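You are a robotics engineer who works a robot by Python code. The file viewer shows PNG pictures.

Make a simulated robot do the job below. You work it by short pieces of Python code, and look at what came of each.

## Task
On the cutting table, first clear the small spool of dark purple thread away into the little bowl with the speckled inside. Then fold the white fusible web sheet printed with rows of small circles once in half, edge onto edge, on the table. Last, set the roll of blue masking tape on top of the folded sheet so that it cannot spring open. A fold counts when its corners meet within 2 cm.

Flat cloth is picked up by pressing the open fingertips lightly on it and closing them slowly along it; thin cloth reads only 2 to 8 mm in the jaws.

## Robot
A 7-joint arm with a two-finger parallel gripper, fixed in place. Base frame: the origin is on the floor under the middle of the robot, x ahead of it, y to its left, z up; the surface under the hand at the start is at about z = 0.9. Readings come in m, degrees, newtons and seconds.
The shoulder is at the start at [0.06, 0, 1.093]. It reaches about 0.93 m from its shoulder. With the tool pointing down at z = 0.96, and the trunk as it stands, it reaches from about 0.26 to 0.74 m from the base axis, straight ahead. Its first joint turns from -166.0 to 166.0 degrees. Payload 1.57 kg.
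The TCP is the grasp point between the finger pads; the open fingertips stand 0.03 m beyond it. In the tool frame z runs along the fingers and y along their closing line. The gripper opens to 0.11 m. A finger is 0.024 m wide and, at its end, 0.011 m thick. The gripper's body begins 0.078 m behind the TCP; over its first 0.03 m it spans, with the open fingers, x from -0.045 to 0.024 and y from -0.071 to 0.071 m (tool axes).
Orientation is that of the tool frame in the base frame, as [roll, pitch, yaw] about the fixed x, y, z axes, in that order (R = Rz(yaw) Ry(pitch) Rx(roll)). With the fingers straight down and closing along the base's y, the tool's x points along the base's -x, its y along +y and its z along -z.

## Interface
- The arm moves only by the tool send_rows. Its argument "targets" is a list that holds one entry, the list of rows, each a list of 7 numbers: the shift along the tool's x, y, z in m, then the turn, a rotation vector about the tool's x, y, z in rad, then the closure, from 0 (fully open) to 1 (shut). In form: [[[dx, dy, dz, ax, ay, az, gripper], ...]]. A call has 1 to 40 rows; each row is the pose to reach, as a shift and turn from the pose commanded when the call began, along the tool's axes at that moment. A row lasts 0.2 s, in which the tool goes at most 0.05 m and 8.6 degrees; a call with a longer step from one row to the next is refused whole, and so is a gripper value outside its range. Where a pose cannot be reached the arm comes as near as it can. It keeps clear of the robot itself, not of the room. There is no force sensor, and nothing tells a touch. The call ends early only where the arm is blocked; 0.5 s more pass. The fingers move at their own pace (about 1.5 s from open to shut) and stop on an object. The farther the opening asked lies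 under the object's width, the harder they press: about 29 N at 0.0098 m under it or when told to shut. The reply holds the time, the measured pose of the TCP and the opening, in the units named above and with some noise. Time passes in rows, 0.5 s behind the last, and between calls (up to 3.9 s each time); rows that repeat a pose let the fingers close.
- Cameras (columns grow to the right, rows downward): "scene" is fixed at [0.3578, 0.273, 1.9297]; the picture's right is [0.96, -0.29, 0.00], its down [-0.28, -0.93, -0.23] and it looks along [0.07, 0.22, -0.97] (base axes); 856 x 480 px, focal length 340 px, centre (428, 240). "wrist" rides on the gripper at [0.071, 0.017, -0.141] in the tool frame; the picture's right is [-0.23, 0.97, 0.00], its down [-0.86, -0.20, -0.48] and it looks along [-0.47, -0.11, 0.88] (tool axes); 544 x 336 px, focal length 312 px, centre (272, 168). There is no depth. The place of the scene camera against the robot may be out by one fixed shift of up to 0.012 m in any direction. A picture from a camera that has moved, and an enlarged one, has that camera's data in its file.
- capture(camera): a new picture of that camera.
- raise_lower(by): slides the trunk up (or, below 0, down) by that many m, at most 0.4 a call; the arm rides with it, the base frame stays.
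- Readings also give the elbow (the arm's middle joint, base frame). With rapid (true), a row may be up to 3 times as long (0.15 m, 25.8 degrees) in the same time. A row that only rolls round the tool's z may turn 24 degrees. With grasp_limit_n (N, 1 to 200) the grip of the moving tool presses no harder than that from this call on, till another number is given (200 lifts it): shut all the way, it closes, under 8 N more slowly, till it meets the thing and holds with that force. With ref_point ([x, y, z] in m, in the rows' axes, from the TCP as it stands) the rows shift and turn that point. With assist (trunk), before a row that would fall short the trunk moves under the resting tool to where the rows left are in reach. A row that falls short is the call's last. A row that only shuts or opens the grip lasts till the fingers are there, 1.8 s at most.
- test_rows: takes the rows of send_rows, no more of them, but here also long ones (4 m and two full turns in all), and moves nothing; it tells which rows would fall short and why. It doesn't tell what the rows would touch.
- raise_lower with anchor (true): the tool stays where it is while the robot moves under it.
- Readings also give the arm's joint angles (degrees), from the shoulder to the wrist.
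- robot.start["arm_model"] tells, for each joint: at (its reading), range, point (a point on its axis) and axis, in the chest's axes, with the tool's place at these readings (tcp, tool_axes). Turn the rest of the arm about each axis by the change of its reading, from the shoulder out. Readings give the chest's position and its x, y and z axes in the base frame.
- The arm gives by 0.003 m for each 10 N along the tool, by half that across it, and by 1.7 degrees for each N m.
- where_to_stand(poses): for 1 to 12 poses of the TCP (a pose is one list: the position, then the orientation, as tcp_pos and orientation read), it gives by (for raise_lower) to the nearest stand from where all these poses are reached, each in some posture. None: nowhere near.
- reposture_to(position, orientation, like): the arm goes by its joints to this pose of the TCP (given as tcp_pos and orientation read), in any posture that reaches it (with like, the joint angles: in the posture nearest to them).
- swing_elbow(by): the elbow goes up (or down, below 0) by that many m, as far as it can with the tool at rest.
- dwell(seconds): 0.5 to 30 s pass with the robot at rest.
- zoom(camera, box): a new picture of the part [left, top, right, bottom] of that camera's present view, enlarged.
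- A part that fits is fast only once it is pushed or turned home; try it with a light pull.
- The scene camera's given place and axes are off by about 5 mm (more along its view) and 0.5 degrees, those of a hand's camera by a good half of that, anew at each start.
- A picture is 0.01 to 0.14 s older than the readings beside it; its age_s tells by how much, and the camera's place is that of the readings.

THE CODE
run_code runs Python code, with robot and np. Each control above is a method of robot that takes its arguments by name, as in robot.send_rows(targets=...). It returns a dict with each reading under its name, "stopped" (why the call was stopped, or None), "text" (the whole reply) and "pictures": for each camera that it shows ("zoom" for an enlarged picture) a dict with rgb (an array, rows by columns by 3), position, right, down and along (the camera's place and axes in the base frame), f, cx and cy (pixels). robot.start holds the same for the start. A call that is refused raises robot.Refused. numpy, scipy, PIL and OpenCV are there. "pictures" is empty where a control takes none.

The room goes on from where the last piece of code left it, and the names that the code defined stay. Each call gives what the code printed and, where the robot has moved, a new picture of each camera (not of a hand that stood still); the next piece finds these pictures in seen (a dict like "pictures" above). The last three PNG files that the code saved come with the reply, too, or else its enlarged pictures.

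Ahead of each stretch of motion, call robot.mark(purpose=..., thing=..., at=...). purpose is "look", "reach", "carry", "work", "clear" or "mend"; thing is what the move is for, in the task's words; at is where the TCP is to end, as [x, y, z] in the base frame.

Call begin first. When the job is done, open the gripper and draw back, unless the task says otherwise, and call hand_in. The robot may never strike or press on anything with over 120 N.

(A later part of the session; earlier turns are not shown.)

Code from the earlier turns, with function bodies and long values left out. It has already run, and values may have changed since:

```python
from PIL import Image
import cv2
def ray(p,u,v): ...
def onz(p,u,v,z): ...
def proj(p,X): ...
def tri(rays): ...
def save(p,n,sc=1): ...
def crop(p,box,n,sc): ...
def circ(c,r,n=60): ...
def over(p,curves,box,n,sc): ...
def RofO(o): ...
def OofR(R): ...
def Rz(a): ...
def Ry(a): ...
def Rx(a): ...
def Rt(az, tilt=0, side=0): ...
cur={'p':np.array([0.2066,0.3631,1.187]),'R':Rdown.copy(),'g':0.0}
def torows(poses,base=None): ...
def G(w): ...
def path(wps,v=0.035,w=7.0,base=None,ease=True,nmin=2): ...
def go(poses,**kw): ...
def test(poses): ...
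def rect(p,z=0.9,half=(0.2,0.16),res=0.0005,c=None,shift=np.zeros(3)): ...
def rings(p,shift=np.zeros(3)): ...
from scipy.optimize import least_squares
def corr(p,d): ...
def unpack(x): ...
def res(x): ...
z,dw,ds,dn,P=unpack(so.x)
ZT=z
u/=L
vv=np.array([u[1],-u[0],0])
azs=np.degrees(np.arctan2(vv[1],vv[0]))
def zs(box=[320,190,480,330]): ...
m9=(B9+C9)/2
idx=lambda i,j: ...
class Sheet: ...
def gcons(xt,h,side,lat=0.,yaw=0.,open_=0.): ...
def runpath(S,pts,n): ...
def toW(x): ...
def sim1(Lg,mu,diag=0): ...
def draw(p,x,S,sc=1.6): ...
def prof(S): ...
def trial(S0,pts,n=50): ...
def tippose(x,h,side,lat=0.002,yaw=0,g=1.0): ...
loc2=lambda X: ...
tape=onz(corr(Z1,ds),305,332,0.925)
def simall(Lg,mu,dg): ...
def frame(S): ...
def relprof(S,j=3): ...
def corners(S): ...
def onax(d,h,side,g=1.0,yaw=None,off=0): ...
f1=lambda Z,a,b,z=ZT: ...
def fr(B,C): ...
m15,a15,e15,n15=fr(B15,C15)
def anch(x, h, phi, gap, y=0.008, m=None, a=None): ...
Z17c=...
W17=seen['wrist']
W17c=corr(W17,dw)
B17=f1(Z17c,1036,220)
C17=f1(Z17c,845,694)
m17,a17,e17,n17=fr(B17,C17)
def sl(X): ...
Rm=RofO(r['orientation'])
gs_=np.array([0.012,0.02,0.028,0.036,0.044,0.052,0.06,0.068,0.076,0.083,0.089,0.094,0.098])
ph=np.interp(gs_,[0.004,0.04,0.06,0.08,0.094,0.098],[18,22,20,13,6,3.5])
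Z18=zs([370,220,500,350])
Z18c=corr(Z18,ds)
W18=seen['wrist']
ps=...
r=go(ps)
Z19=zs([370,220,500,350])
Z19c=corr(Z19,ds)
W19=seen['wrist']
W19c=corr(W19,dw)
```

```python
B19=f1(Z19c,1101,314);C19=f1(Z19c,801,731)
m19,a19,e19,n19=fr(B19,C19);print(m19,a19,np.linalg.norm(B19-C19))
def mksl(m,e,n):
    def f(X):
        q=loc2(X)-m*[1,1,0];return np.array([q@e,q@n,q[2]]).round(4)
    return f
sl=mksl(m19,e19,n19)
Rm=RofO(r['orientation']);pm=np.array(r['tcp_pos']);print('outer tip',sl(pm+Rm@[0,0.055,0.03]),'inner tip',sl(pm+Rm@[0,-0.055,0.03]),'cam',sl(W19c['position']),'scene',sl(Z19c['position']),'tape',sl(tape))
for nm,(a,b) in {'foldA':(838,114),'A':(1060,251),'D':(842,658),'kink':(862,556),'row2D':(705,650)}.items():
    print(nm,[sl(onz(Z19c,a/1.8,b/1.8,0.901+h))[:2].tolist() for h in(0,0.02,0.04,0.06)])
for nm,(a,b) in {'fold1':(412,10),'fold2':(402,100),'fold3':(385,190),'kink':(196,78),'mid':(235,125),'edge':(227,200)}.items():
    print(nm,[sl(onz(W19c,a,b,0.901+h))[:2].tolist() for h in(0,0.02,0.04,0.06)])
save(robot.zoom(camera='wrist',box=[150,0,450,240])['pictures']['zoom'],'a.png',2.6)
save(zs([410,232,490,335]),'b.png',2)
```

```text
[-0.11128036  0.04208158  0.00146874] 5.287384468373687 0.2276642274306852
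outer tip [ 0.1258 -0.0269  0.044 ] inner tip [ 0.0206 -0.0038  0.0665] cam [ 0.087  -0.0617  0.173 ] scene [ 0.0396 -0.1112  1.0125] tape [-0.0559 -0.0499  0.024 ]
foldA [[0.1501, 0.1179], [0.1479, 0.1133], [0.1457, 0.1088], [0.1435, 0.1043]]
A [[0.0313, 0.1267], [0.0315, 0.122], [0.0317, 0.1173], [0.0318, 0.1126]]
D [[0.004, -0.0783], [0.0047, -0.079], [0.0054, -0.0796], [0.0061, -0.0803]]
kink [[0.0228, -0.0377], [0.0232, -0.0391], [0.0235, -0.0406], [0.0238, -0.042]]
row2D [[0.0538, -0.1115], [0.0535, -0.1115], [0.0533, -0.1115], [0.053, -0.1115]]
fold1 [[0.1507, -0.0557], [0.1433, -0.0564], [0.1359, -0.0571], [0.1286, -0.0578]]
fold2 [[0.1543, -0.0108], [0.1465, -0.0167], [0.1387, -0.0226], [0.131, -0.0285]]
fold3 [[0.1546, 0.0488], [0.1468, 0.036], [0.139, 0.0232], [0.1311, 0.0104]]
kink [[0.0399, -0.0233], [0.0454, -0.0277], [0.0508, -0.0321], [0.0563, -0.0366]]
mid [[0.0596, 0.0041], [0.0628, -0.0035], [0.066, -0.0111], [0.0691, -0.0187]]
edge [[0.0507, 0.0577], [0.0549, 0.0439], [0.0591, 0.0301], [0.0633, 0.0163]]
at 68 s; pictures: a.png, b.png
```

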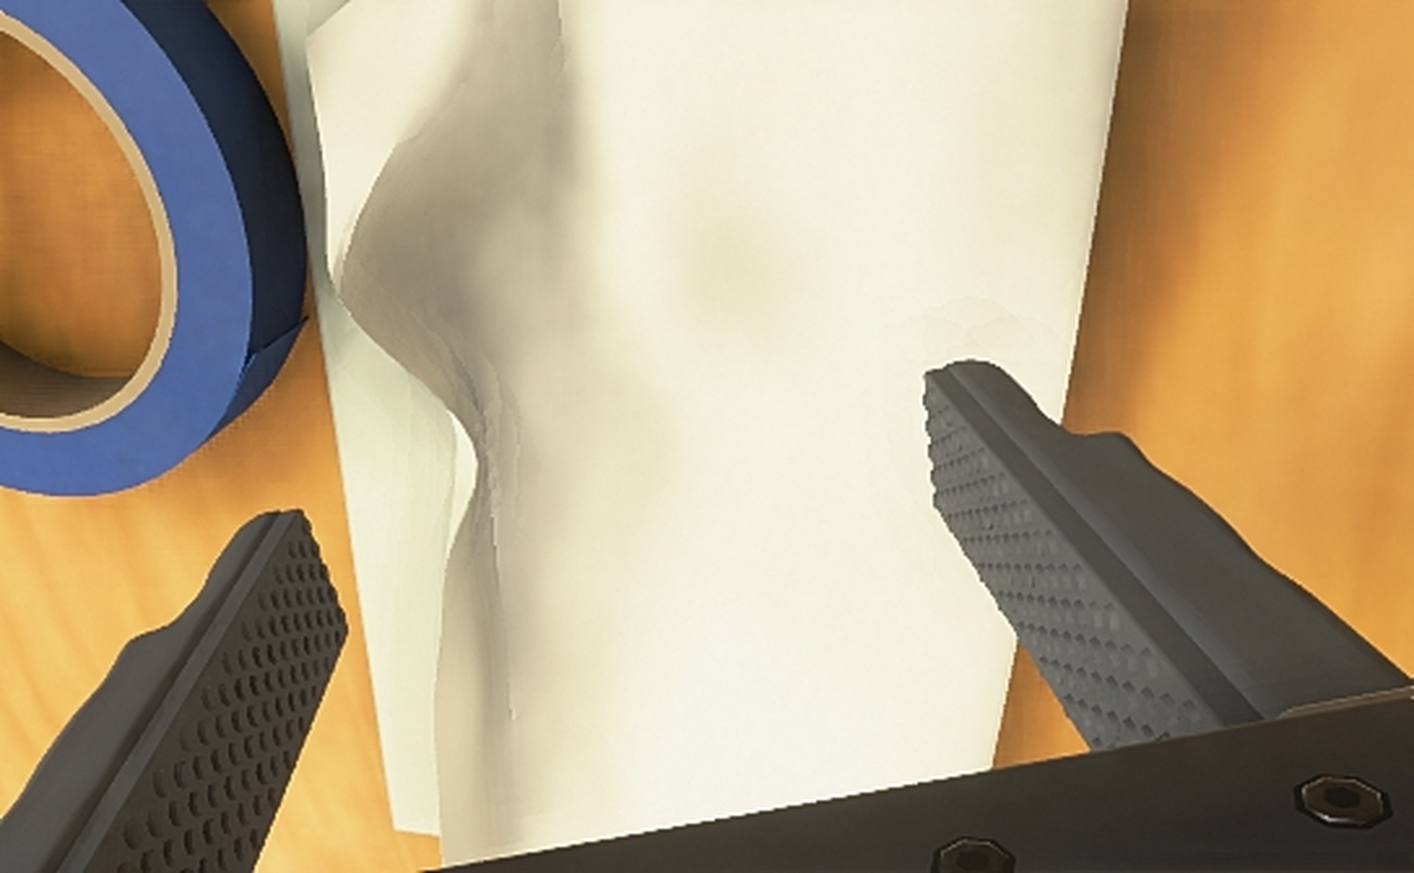

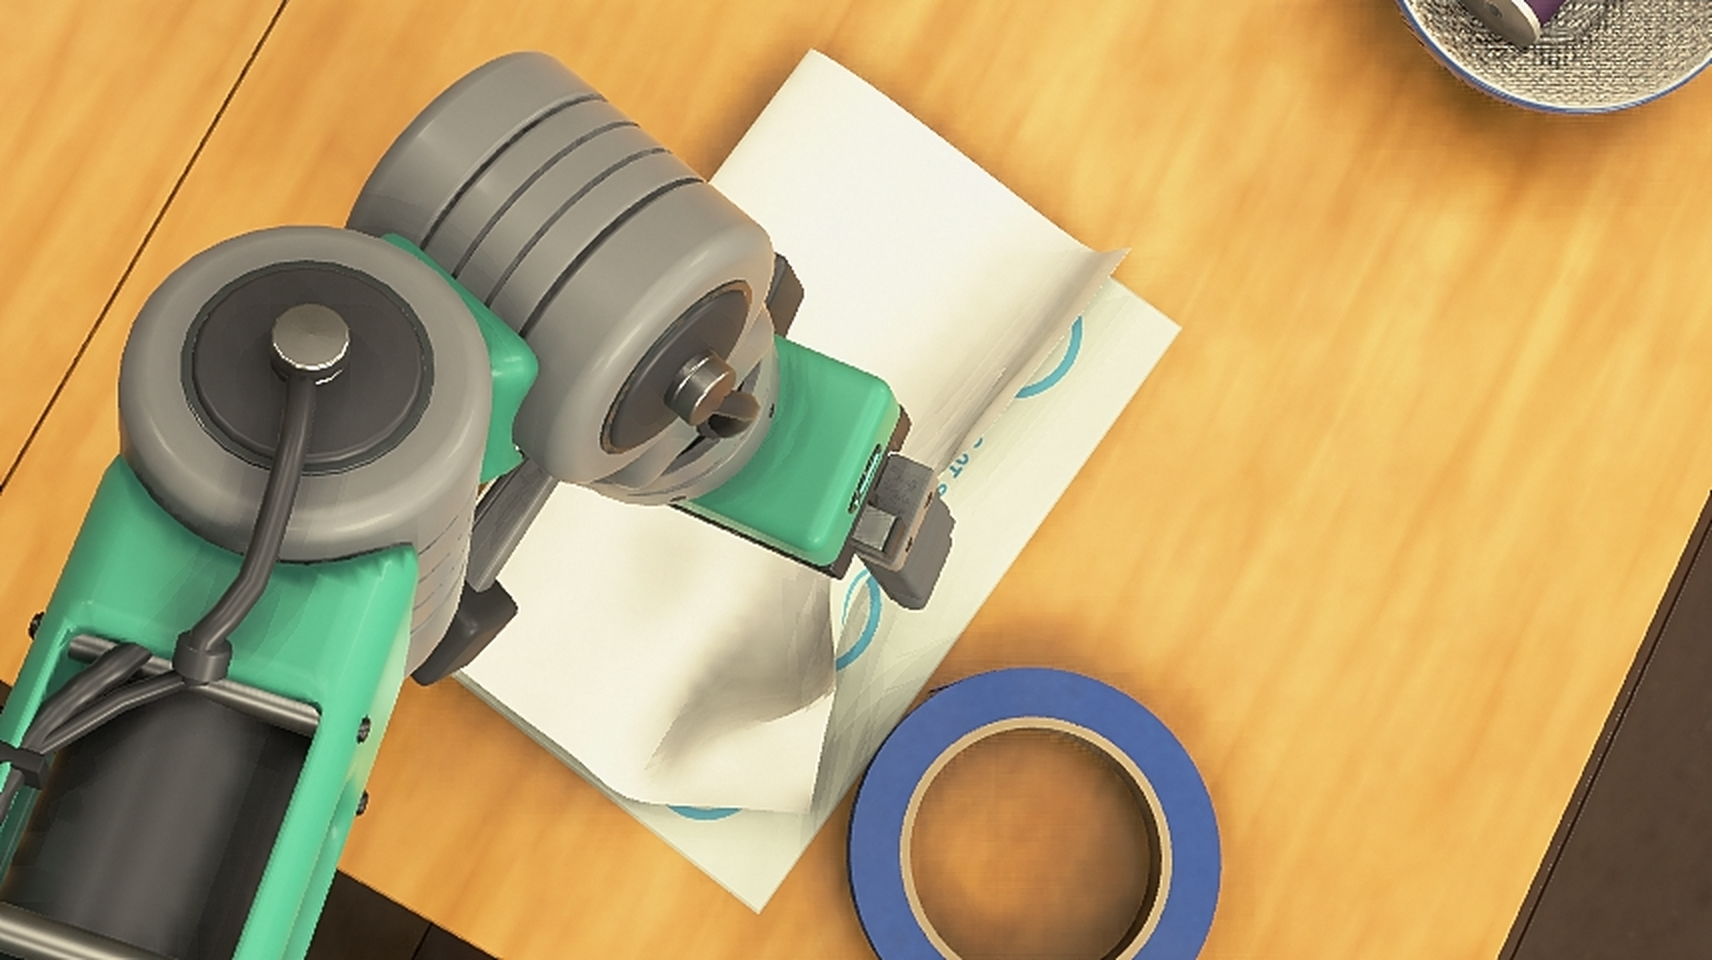

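```python
ZW3=corr(robot.zoom(camera='wrist',box=[150,0,450,240])['pictures']['zoom'],dw)
ZS3=corr(zs([410,232,490,335]),ds)
for nm,a,b in[('D',(308,38),(812,812)),('kink',(340,298),(834,690)),('mid',(478,450),(828,570)),('B',(394,828),(1181,327))]:
    X,e_=tri([ray(ZW3,a[0]/2.6,a[1]/2.6),ray(ZS3,b[0]/2,b[1]/2)]);print(nm,sl(X),np.round(e_,4))
# edge from wrist at several heights
for a in[(478,450),(450,540),(438,680),(442,860)]:
    print(a,[sl(onz(ZW3,a[0]/2.6,a[1]/2.6,0.901+h))[:2].tolist() for h in(0.03,0.04,0.05)])
for b in[(828,570),(940,470),(1000,400),(1060,335),(1131,247)]:
    print(b,[sl(onz(ZS3,b[0]/2,b[1]/2,0.901+h))[:2].tolist() for h in(0.03,0.04,0.05)])
c2=m9+(m19[0]+0.07)*u+m19[1]*vv
Image.fromarray(np.hstack([rect(corr(W18,dw),z=ZT,c=c2),rect(Z18c,z=ZT,c=c2)])).save('a.png')
save(W18,'b.png',2.5)
```

```text
D [ 0.0048 -0.0801 -0.0012] [0.0007 0.0007]
kink [ 0.023  -0.0463  0.0411] [0.0018 0.0018]
mid [ 0.0455 -0.0193  0.0412] [0.0009 0.0009]
B [-0.0006  0.1146 -0.0006] [0.0006 0.0006]
(478, 450) [[0.0423, -0.0137], [0.0457, -0.0182], [0.0491, -0.0226]]
(450, 540) [[0.035, 0.006], [0.0388, 0.0005], [0.0426, -0.005]]
(438, 680) [[0.0292, 0.0403], [0.0333, 0.0331], [0.0374, 0.0258]]
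(442, 860) [[0.0251, 0.0931], [0.0294, 0.083], [0.0337, 0.073]]
(828, 570) [[0.0449, -0.019], [0.0448, -0.0199], [0.0448, -0.0208]]
(940, 470) [[0.0353, 0.0266], [0.0353, 0.0252], [0.0354, 0.0238]]
(1000, 400) [[0.0331, 0.0555], [0.0331, 0.0538], [0.0332, 0.0521]]
(1060, 335) [[0.0299, 0.0834], [0.03, 0.0814], [0.0301, 0.0794]]
(1131, 247) [[0.0281, 0.1196], [0.0283, 0.1172], [0.0284, 0.1149]]
at 68 s; pictures: a.png, b.png
```

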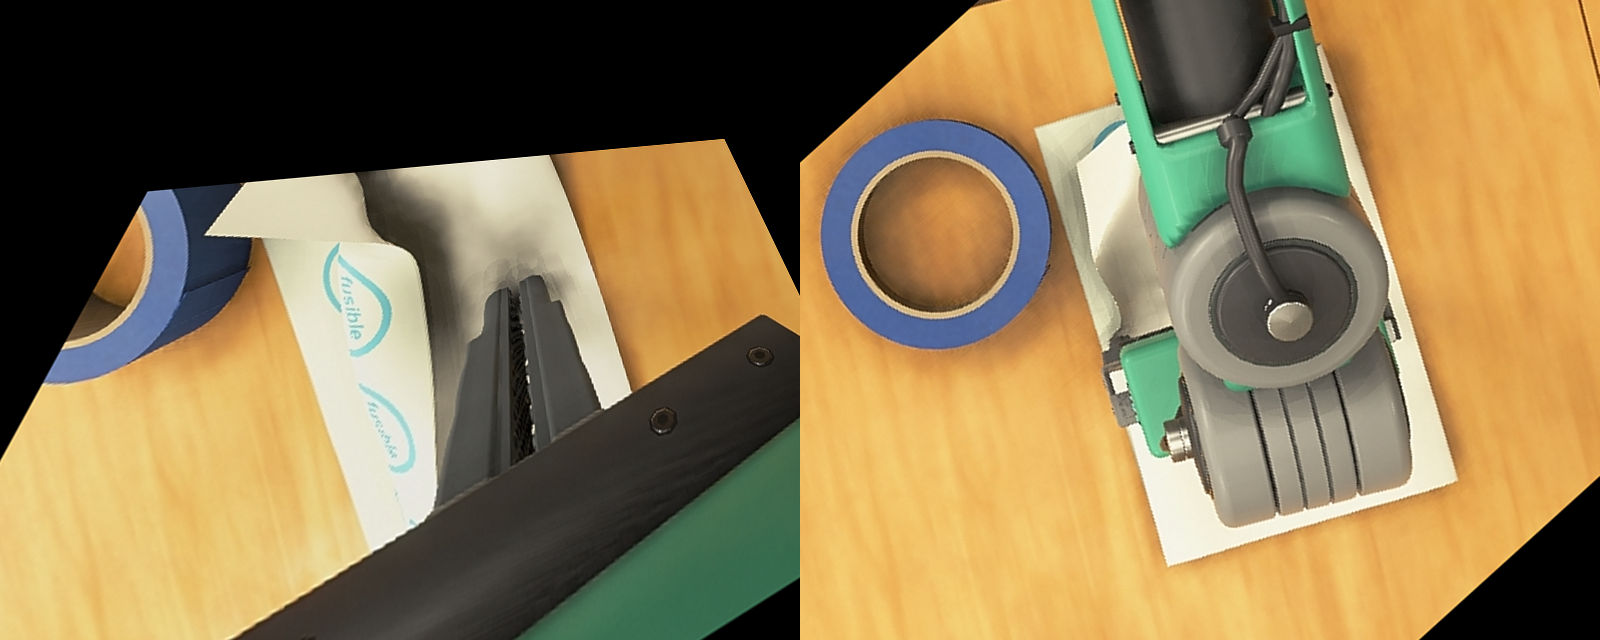

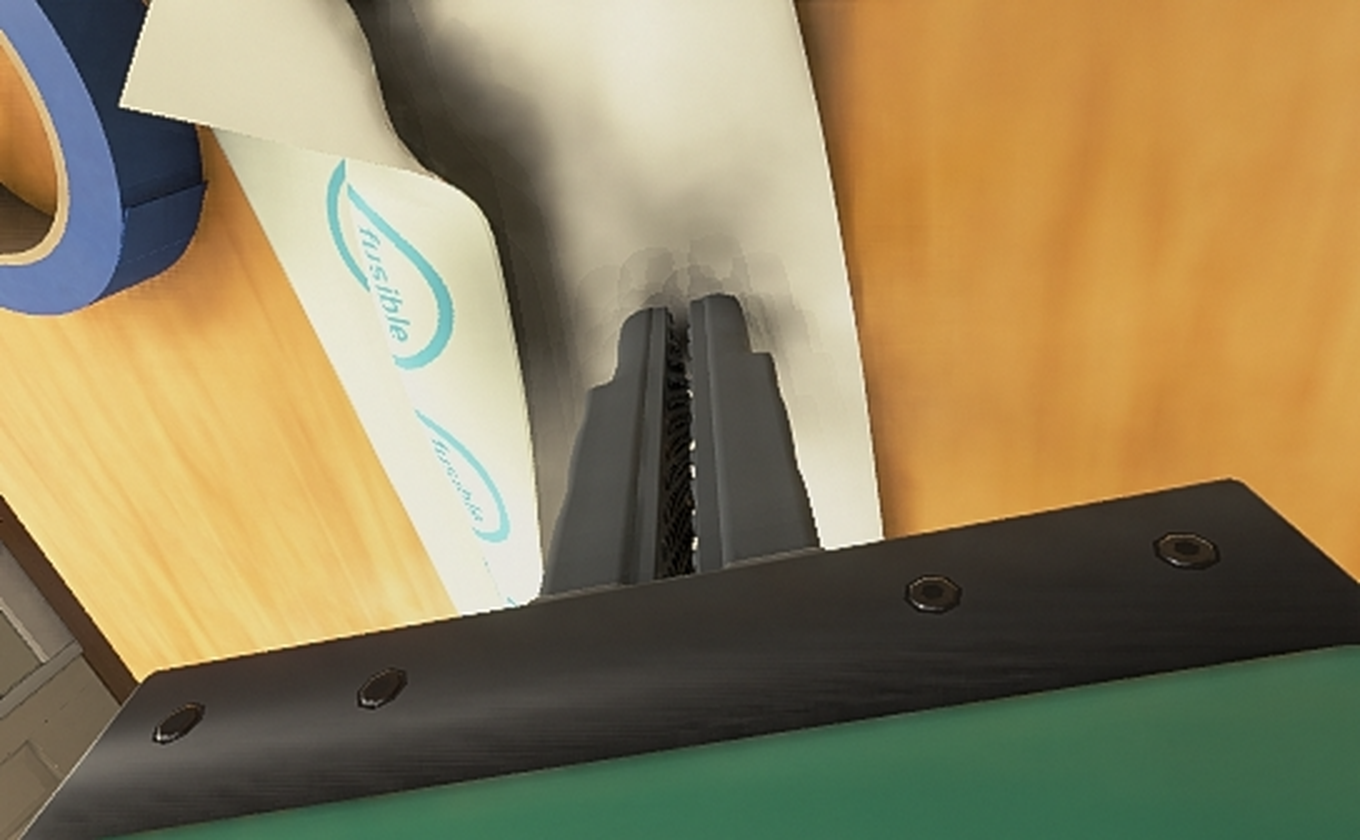

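```python
W19=seen['wrist'];W19c=corr(W19,dw)
def corefit(p,c0,h=0.024):
    # outer edge of the cardboard core on the top face
    pts=[]
    for t in np.linspace(0,2*np.pi,48,endpoint=False):
        rr=np.linspace(0.035,0.05,61);X=np.c_[c0[0]+rr*np.cos(t),c0[1]+rr*np.sin(t),np.full(61,0.9005+h)]
        q=np.array([proj(p,x) for x in X])-0.5
        if q.min()<1 or q[:,0].max()>p['rgb'].shape[1]-2 or q[:,1].max()>p['rgb'].shape[0]-2:continue
        col=cv2.remap(p['rgb'],q[None,:,0].astype(np.float32),q[None,:,1].astype(np.float32),cv2.INTER_LINEAR)[0].astype(float)
        k=np.argmax(col[:,2]-col[:,0]>10)
        if k>0:pts.append(X[k,:2])
    pts=np.array(pts);f=least_squares(lambda x:np.linalg.norm(pts-x[:2],axis=1)-x[2],[c0[0],c0[1],0.04],loss='soft_l1',f_scale=5e-4)
    return f.x.round(4),len(pts)
for h in(0.02,0.024,0.028):print(h,corefit(W19c,tape,h),corefit(Z19c,tape,h))
for b in[(812,48),(860,74),(900,103),(950,140),(1000,180),(1050,220),(1090,248)]:
    o,d=ray(ZS3,b[0]/2,b[1]/2);a_=sl(o);b_=sl(o+d);t=(0.114-a_[1])/(b_[1]-a_[1]);print((a_+t*(b_-a_)).round(3))
```

```text
0.02 (array([0.4662, 0.2315, 0.0428]), 37) (array([0.4627, 0.2346, 0.0417]), 48)
0.024 (array([0.4634, 0.2336, 0.042 ]), 37) (array([0.4622, 0.2348, 0.0416]), 48)
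0.028 (array([0.4607, 0.2358, 0.0411]), 37) (array([0.4618, 0.235 , 0.0414]), 48)
[0.148 0.114 0.018]
[0.129 0.114 0.028]
[0.114 0.114 0.028]
[0.094 0.114 0.027]
[0.074 0.114 0.023]
[0.054 0.114 0.018]
[0.038 0.114 0.019]
at 68 s; pictures: none, as the robot has not moved
```

```python
tape=np.array([0.4625,0.2345,0.9])
azg=azs+a19+35; Rg=Rt(azg); yg=Rg[:,1]
gp=tape-0.0475*yg; gp[2]=0.9+0.004+0.03
robot.mark(purpose='reach',thing='roll of blue masking tape',at=list(map(float,gp)))
p0=cur['p']
ps=path([(p0+0.1*(gp-p0)*[1,1,0]+[0,0,0.018],Rt(azs+a15+2,0,-9),G(0.09)),(p0+0.75*(gp-p0)*[1,1,0]+[0,0,0.018],Rt(azg-4,0,-1),G(0.055)),(gp+[0,0,0.04],Rg,G(0.05))],v=0.03)
print(len(ps),azg);t=test(ps+[(gp,Rg,0.5)])
if 'every row' in t['text']:
    r=go(ps)
    Z20=zs([370,220,500,350]);Z20c=corr(Z20,ds);save(Z20,'a.png',1.8)
```

```text
8 71.10431257593143
every row is in reach
clock: 70.0
tcp_pos: [0.5072, 0.2191, 0.9733]
orientation: [-180.0, 0.1, -108.9]
finger_gap: 0.0496
joint angles: [-26.0, 8.3, 31.1, 77.3, -0.2, 63.3, -45.0]
elbow: [0.1942, 0.0648, 1.3517]
joints allow a turn about the tool's z of: [210.0, -120.0]
trunk travel left (down, up): [-0.505, 0.085]
chest position: [0.0002, 0.0002, 1.0978]
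chest axes: [[1.0, 0.0, 0.0], [0.0, 1.0, -0.0003], [0.0, 0.0003, 1.0]]
err [-0.0002 -0.     -0.0007] [ 0.09 -0.03 -0.  ]
at 70 s; pictures: scene, wrist, a.png
```

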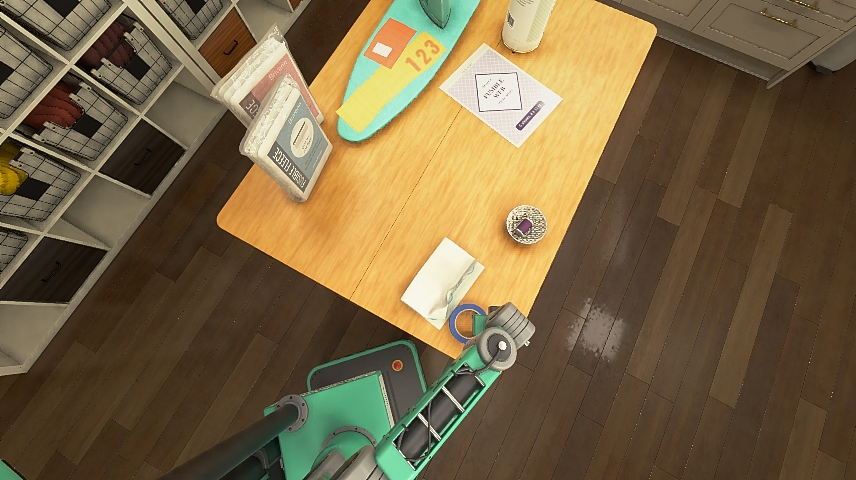

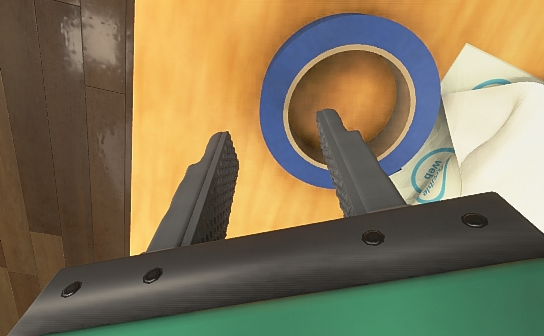

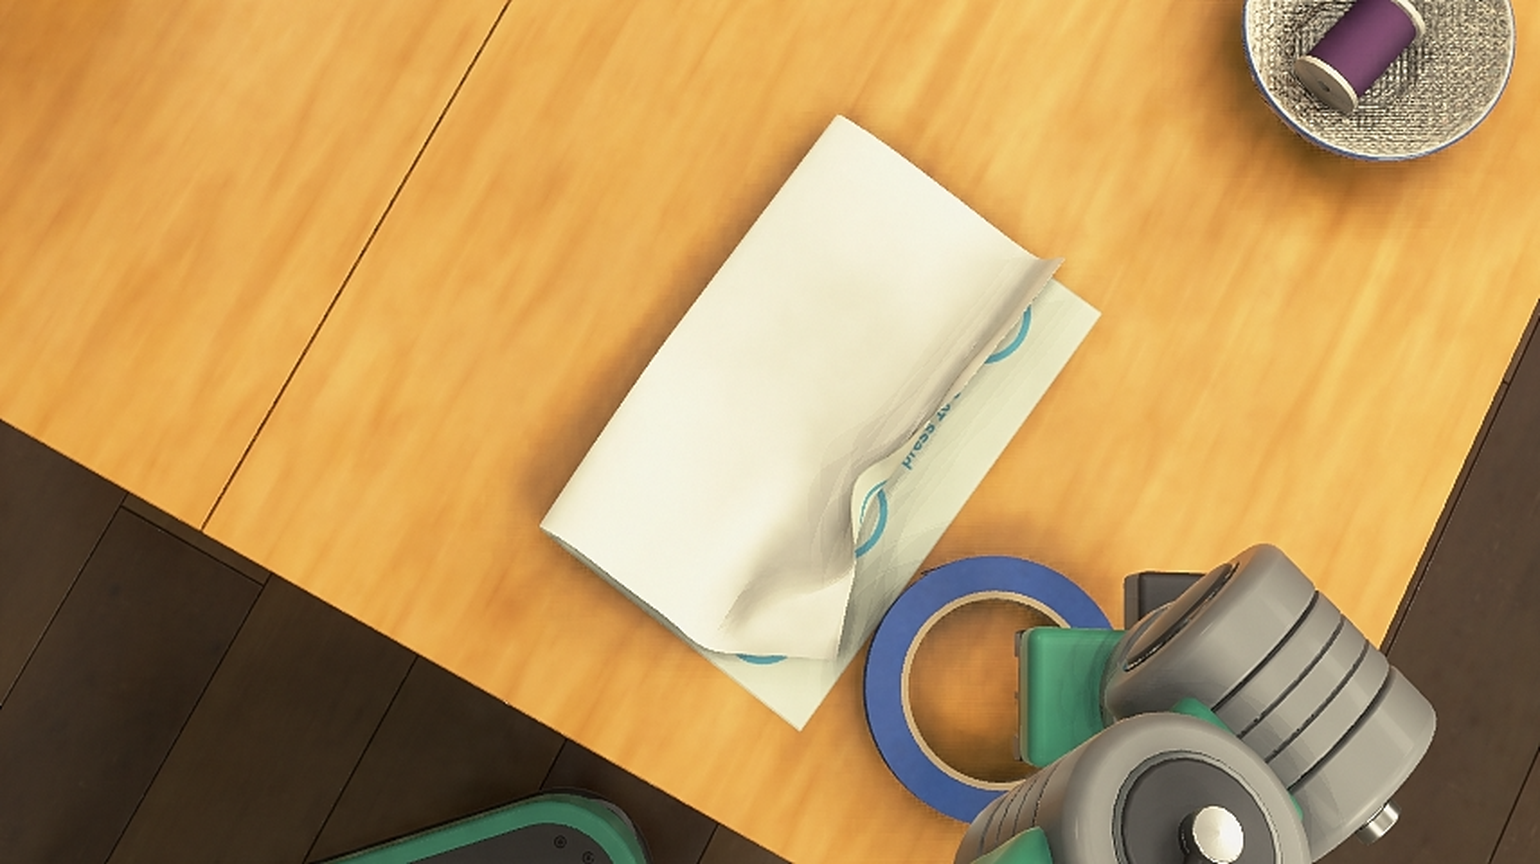

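```python
W20=seen['wrist'];W20c=corr(W20,dw)
ZW4=robot.zoom(camera='wrist',box=[370,20,544,220])['pictures']['zoom'];save(ZW4,'b.png',2.2)
print(corefit(W20c,tape,0.0245))
X,e_=tri([ray(W20c,442,95),ray(Z20c,838/1.8,659/1.8)]);print('D',sl(X),e_)
X,e_=tri([ray(W20c,467,43),ray(Z20c,801/1.8,731/1.8)]);print('C',sl(X),e_)
ps=path([(gp,Rg,G(0.05))],v=0.016)+[(gp,Rg,1.0)]
r=go(ps)
```

```text
(array([0.4623, 0.2361, 0.0417]), 43)
D [ 0.0052 -0.0799  0.0022] [np.float64(0.00012348047351110912), np.float64(0.0001234804735111002)]
C [ 0.     -0.1137  0.0012] [np.float64(0.00013978538358754556), np.float64(0.00013978538358759384)]
clock: 71.8
tcp_pos: [0.5055, 0.2211, 0.935]
orientation: [-179.9, 0.1, -109.0]
finger_gap: 0.019
joint angles: [-26.3, 10.2, 33.2, 78.1, 0.0, 58.5, -44.7]
elbow: [0.2037, 0.0709, 1.342]
joints allow a turn about the tool's z of: [210.0, -120.0]
trunk travel left (down, up): [-0.505, 0.085]
chest position: [0.0002, 0.0001, 1.0978]
chest axes: [[1.0, 0.0, 0.0], [0.0, 1.0, -0.0002], [0.0, 0.0002, 1.0]]
err [-0.0019  0.002   0.001 ] [ 0.06 -0.13 -0.1 ]
at 72 s; pictures: scene, wrist, b.png
```

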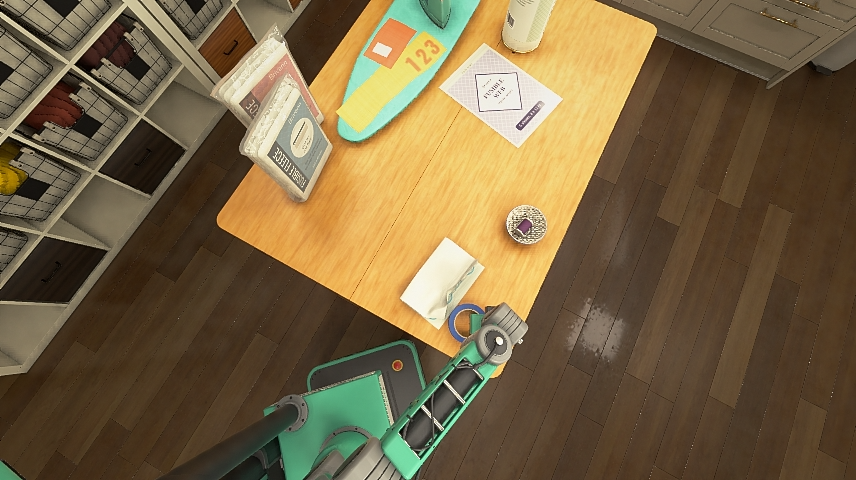

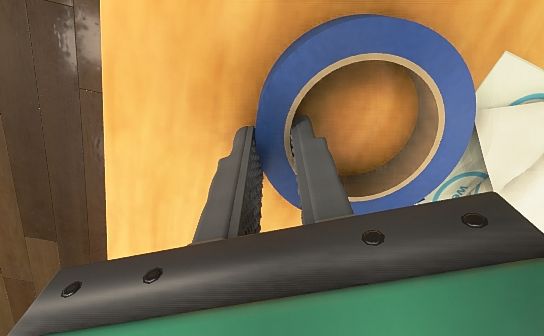

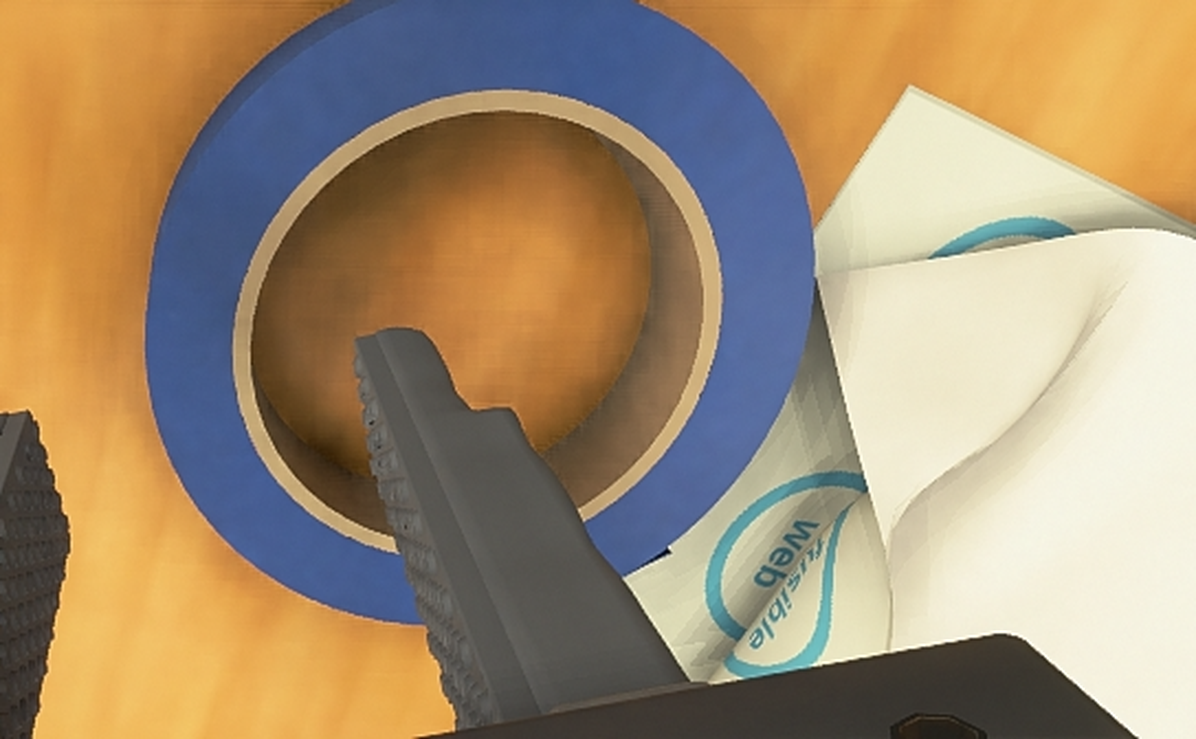

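```python
gp0=gp.copy()
def tp(xc,yc,hb,m=None,e=None,n=None,g=1.0):
    m=m19 if m is None else m; e=e19 if e is None else e; n=n19 if n is None else n
    q=m+xc*e+yc*n; c_=m9+q[0]*u+q[1]*vv; d=c_-tape; d[2]=hb
    return (gp0+d,Rg,g)
print(sl(tape))
robot.mark(purpose='carry',thing='roll of blue masking tape',at=list(map(float,tp(0.047,-0.035,0.004)[0])))
ps=path([tp(-0.06,-0.05,0.03),tp(-0.04,-0.045,0.06),tp(0.05,-0.025,0.066),tp(0.105,-0.015,0.058),tp(0.113,-0.015,0.04)],v=0.025)
ps+=[tp(0.11,-0.015,0.035),tp(0.102,-0.015,0.034),tp(0.094,-0.016,0.033),tp(0.086,-0.018,0.032),tp(0.078,-0.02,0.031)]
print(len(ps))
r=go(ps)
Z21=zs([370,220,500,350]);Z21c=corr(Z21,ds);save(Z21,'a.png',1.8)
```

```text
[-0.0566 -0.0497 -0.001 ]
16
clock: 75.4
tcp_pos: [0.4504, 0.3445, 0.9652]
orientation: [-179.9, 0.0, -109.0]
finger_gap: 0.0187
joint angles: [-41.5, 13.8, 29.5, 72.9, 0.2, 63.7, -29.7]
elbow: [0.1887, 0.1148, 1.3378]
joints allow a turn about the tool's z of: [200.0, -140.0]
trunk travel left (down, up): [-0.505, 0.085]
chest position: [0.0002, -0.0, 1.0978]
chest axes: [[1.0, 0.0, 0.0], [0.0, 1.0, -0.0001], [0.0, 0.0001, 1.0]]
err [-0.0017 -0.0009  0.0002] [-0.03 -0.09 -0.1 ]
at 75 s; pictures: scene, wrist, a.png
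```

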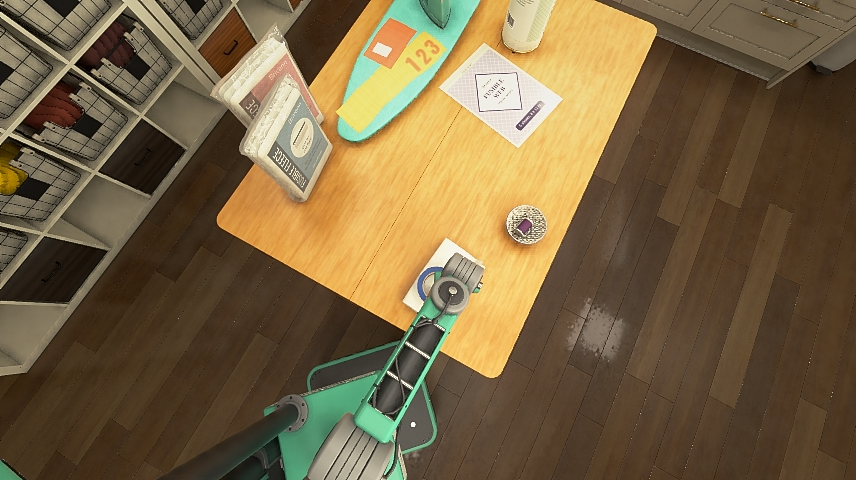

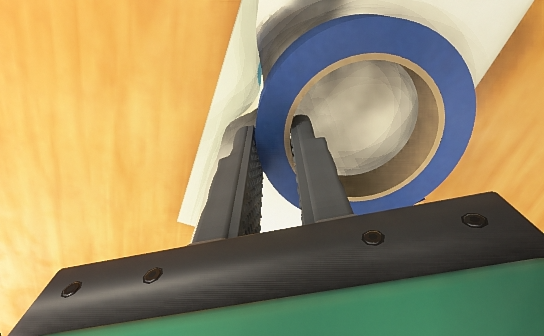

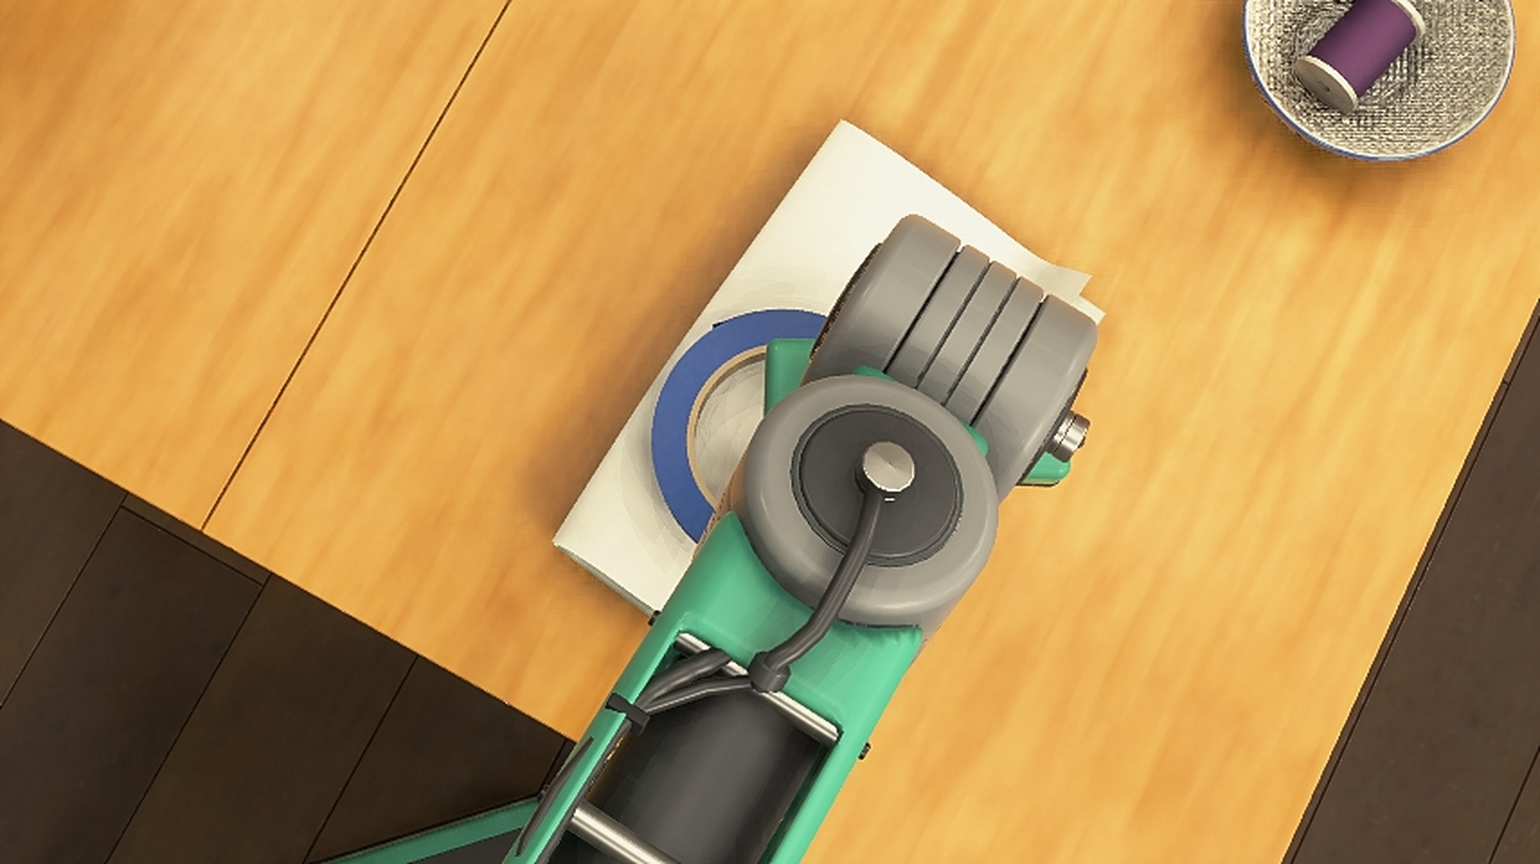

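```python
W21=seen['wrist'];W21c=corr(W21,dw);save(W21,'b.png',2.5)
Bq=loc2(onz(W21c,177.5,221,ZT));Eq=loc2(onz(W21c,240.5,2,ZT));dirn=(Eq-Bq)/np.linalg.norm(Eq-Bq)
m21,a21,e21,n21=fr(Bq,Bq+0.228*dirn);print(m21,a21,sl(m9+m21[0]*u+m21[1]*vv))
sl21=mksl(m21,e21,n21)
print('B scene',sl21(onz(Z21c,1106/1.8,318/1.8,ZT)),'foldA',sl21(onz(Z21c,842/1.8,120/1.8,0.92)),'foldD',sl21(onz(Z21c,553/1.8,542/1.8,0.92)),'A',sl21(onz(Z21c,1092/1.8,274/1.8,0.93)))
tc=np.array(r['tcp_pos'])+0.0475*yg;print('tape',sl21(tc),corefit(W21c,tc,0.0245+0.031))
```

```text
[-0.11674337  0.04269289  0.00146874] 6.538568876985023 [-0.0055  0.0001  0.0015]
B scene [0.0002 0.1136 0.0015] foldA [0.1479 0.1156 0.019 ] foldD [ 0.1417 -0.1117  0.019 ] A [0.0173 0.1202 0.029 ]
tape [ 0.0843 -0.0202  0.0642] (array([0.4055, 0.3583, 0.0415]), 43)
at 75 s; pictures: b.png
```

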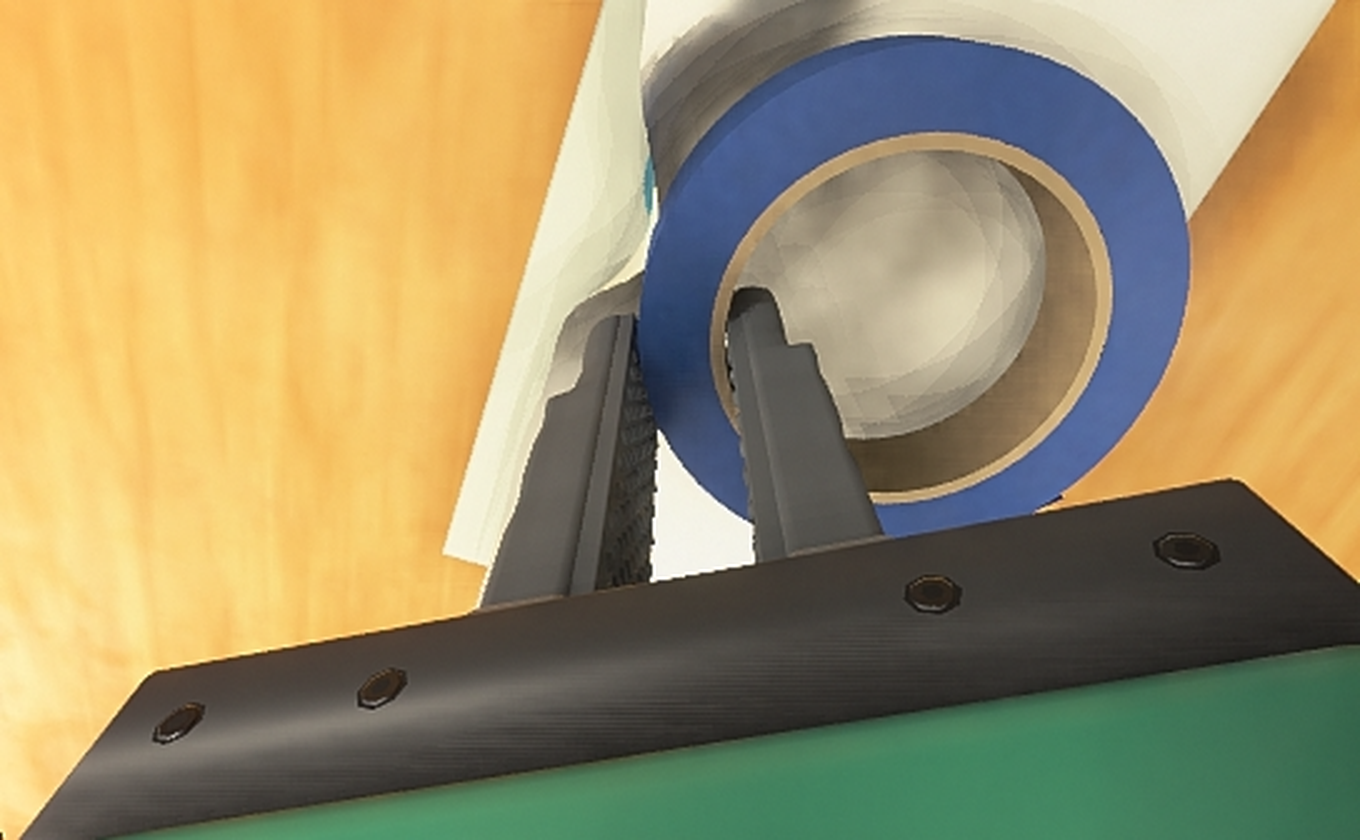

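```python
ZW5=robot.zoom(camera='wrist',box=[190,0,340,180])['pictures']['zoom'];ZW5c=corr(ZW5,dw)
crop(ZW5,(100,0,440,336),'a.png',3.5)
for a in[(258,5),(257,35),(262,75),(257,108),(233,123),(222,145)]:
    print(a,[sl21(onz(W21c,a[0],a[1],0.901+h))[:2].tolist() for h in(0.01,0.02,0.03,0.04)])
Rm=RofO(r['orientation']);pm=np.array(r['tcp_pos'])
print([sl21(pm+Rm@[x,y,0.03]).tolist() for x in(0.012,-0.012) for y in(-0.0095,-0.02)])
```

```text
(258, 5) [[0.0103, -0.0578], [0.0106, -0.0581], [0.011, -0.0584], [0.0113, -0.0587]]
(257, 35) [[0.0148, -0.0431], [0.015, -0.0441], [0.0151, -0.0452], [0.0152, -0.0462]]
(262, 75) [[0.0252, -0.0227], [0.0248, -0.0248], [0.0244, -0.0269], [0.024, -0.029]]
(257, 108) [[0.0292, -0.0019], [0.0286, -0.005], [0.0279, -0.0082], [0.0273, -0.0113]]
(233, 123) [[0.0177, 0.0133], [0.0176, 0.0094], [0.0176, 0.0055], [0.0176, 0.0016]]
(222, 145) [[0.0153, 0.0313], [0.0154, 0.0264], [0.0155, 0.0216], [0.0156, 0.0167]]
[[0.0302, 0.0015, 0.0342], [0.0214, 0.0073, 0.0342], [0.0435, 0.0215, 0.0342], [0.0347, 0.0273, 0.0342]]
at 75 s; pictures: a.png
```

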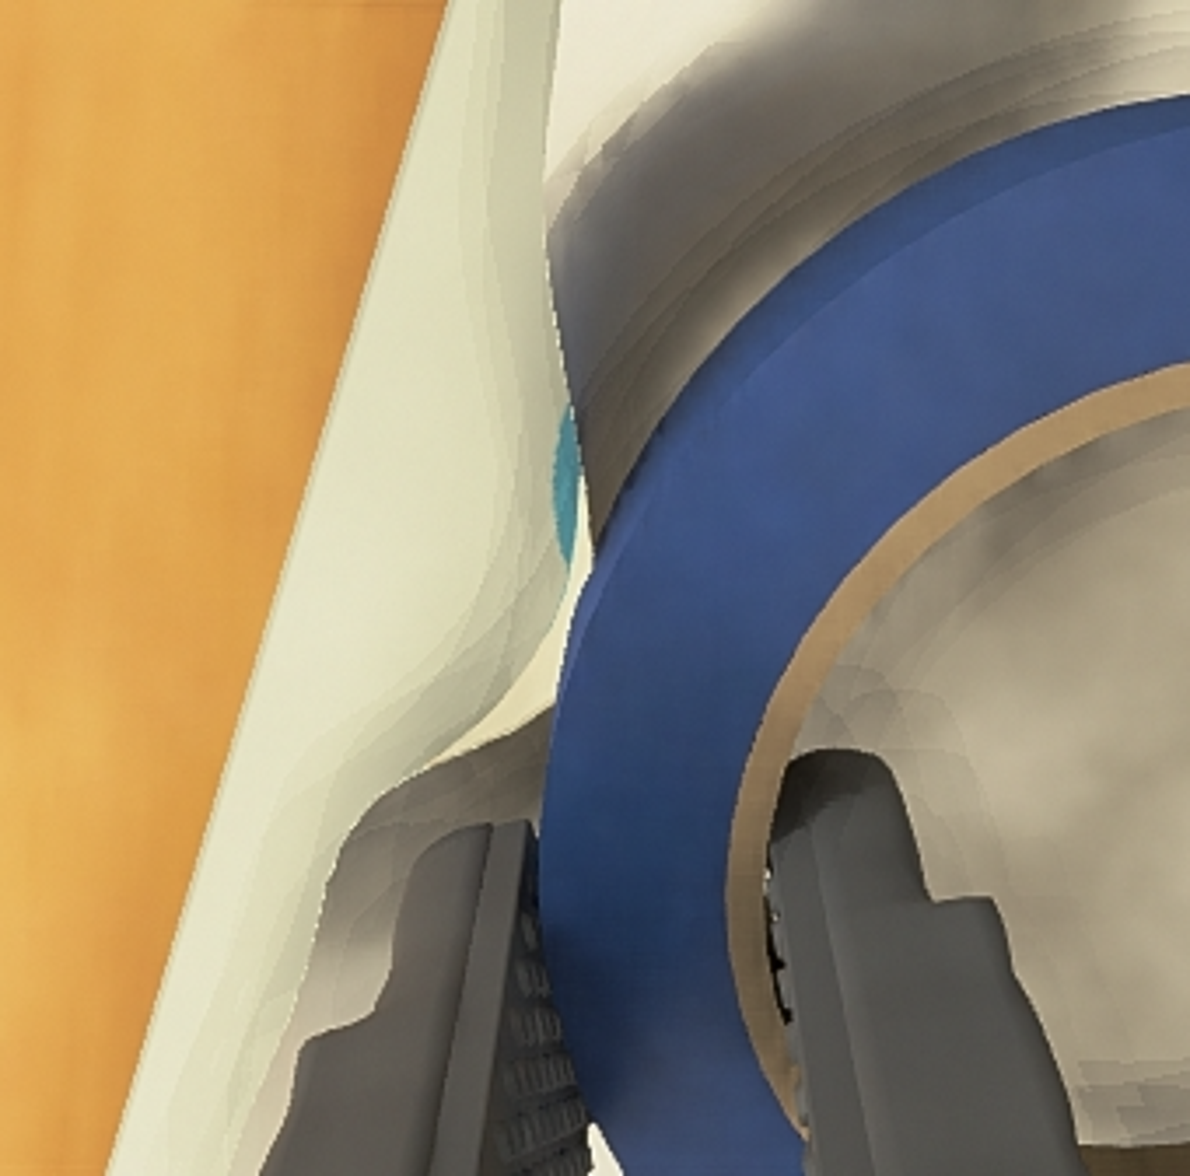

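```python
tp2=lambda xc,yc,hb,g=1.0:tp(xc,yc,hb,m21,e21,n21,g)
ps=[tp2(0.077,-0.022,0.030),tp2(0.070,-0.024,0.028),tp2(0.063,-0.026,0.025),tp2(0.057,-0.028,0.021)]
r=go(ps)
Z22=zs([370,220,500,350]);Z22c=corr(Z22,ds);save(Z22,'a.png',1.8)
W22=robot.capture(camera='wrist')['pictures']['wrist'];W22c=corr(W22,dw);save(W22,'b.png',2.5)
```

```text
clock: 76.5
tcp_pos: [0.4592, 0.3177, 0.956]
orientation: [-179.9, 0.1, -109.0]
finger_gap: 0.0187
joint angles: [-38.6, 12.0, 30.6, 75.4, 0.1, 61.8, -32.5]
elbow: [0.1915, 0.1047, 1.3424]
joints allow a turn about the tool's z of: [200.0, -140.0]
trunk travel left (down, up): [-0.505, 0.085]
chest position: [0.0003, -0.0001, 1.0978]
chest axes: [[1.0, 0.0, -0.0001], [0.0, 1.0, 0.0], [0.0001, 0.0, 1.0]]
err [-0.0015 -0.0004  0.001 ] [ 0.06 -0.13 -0.1 ]
at 77 s; pictures: scene, wrist, a.png, b.png
```

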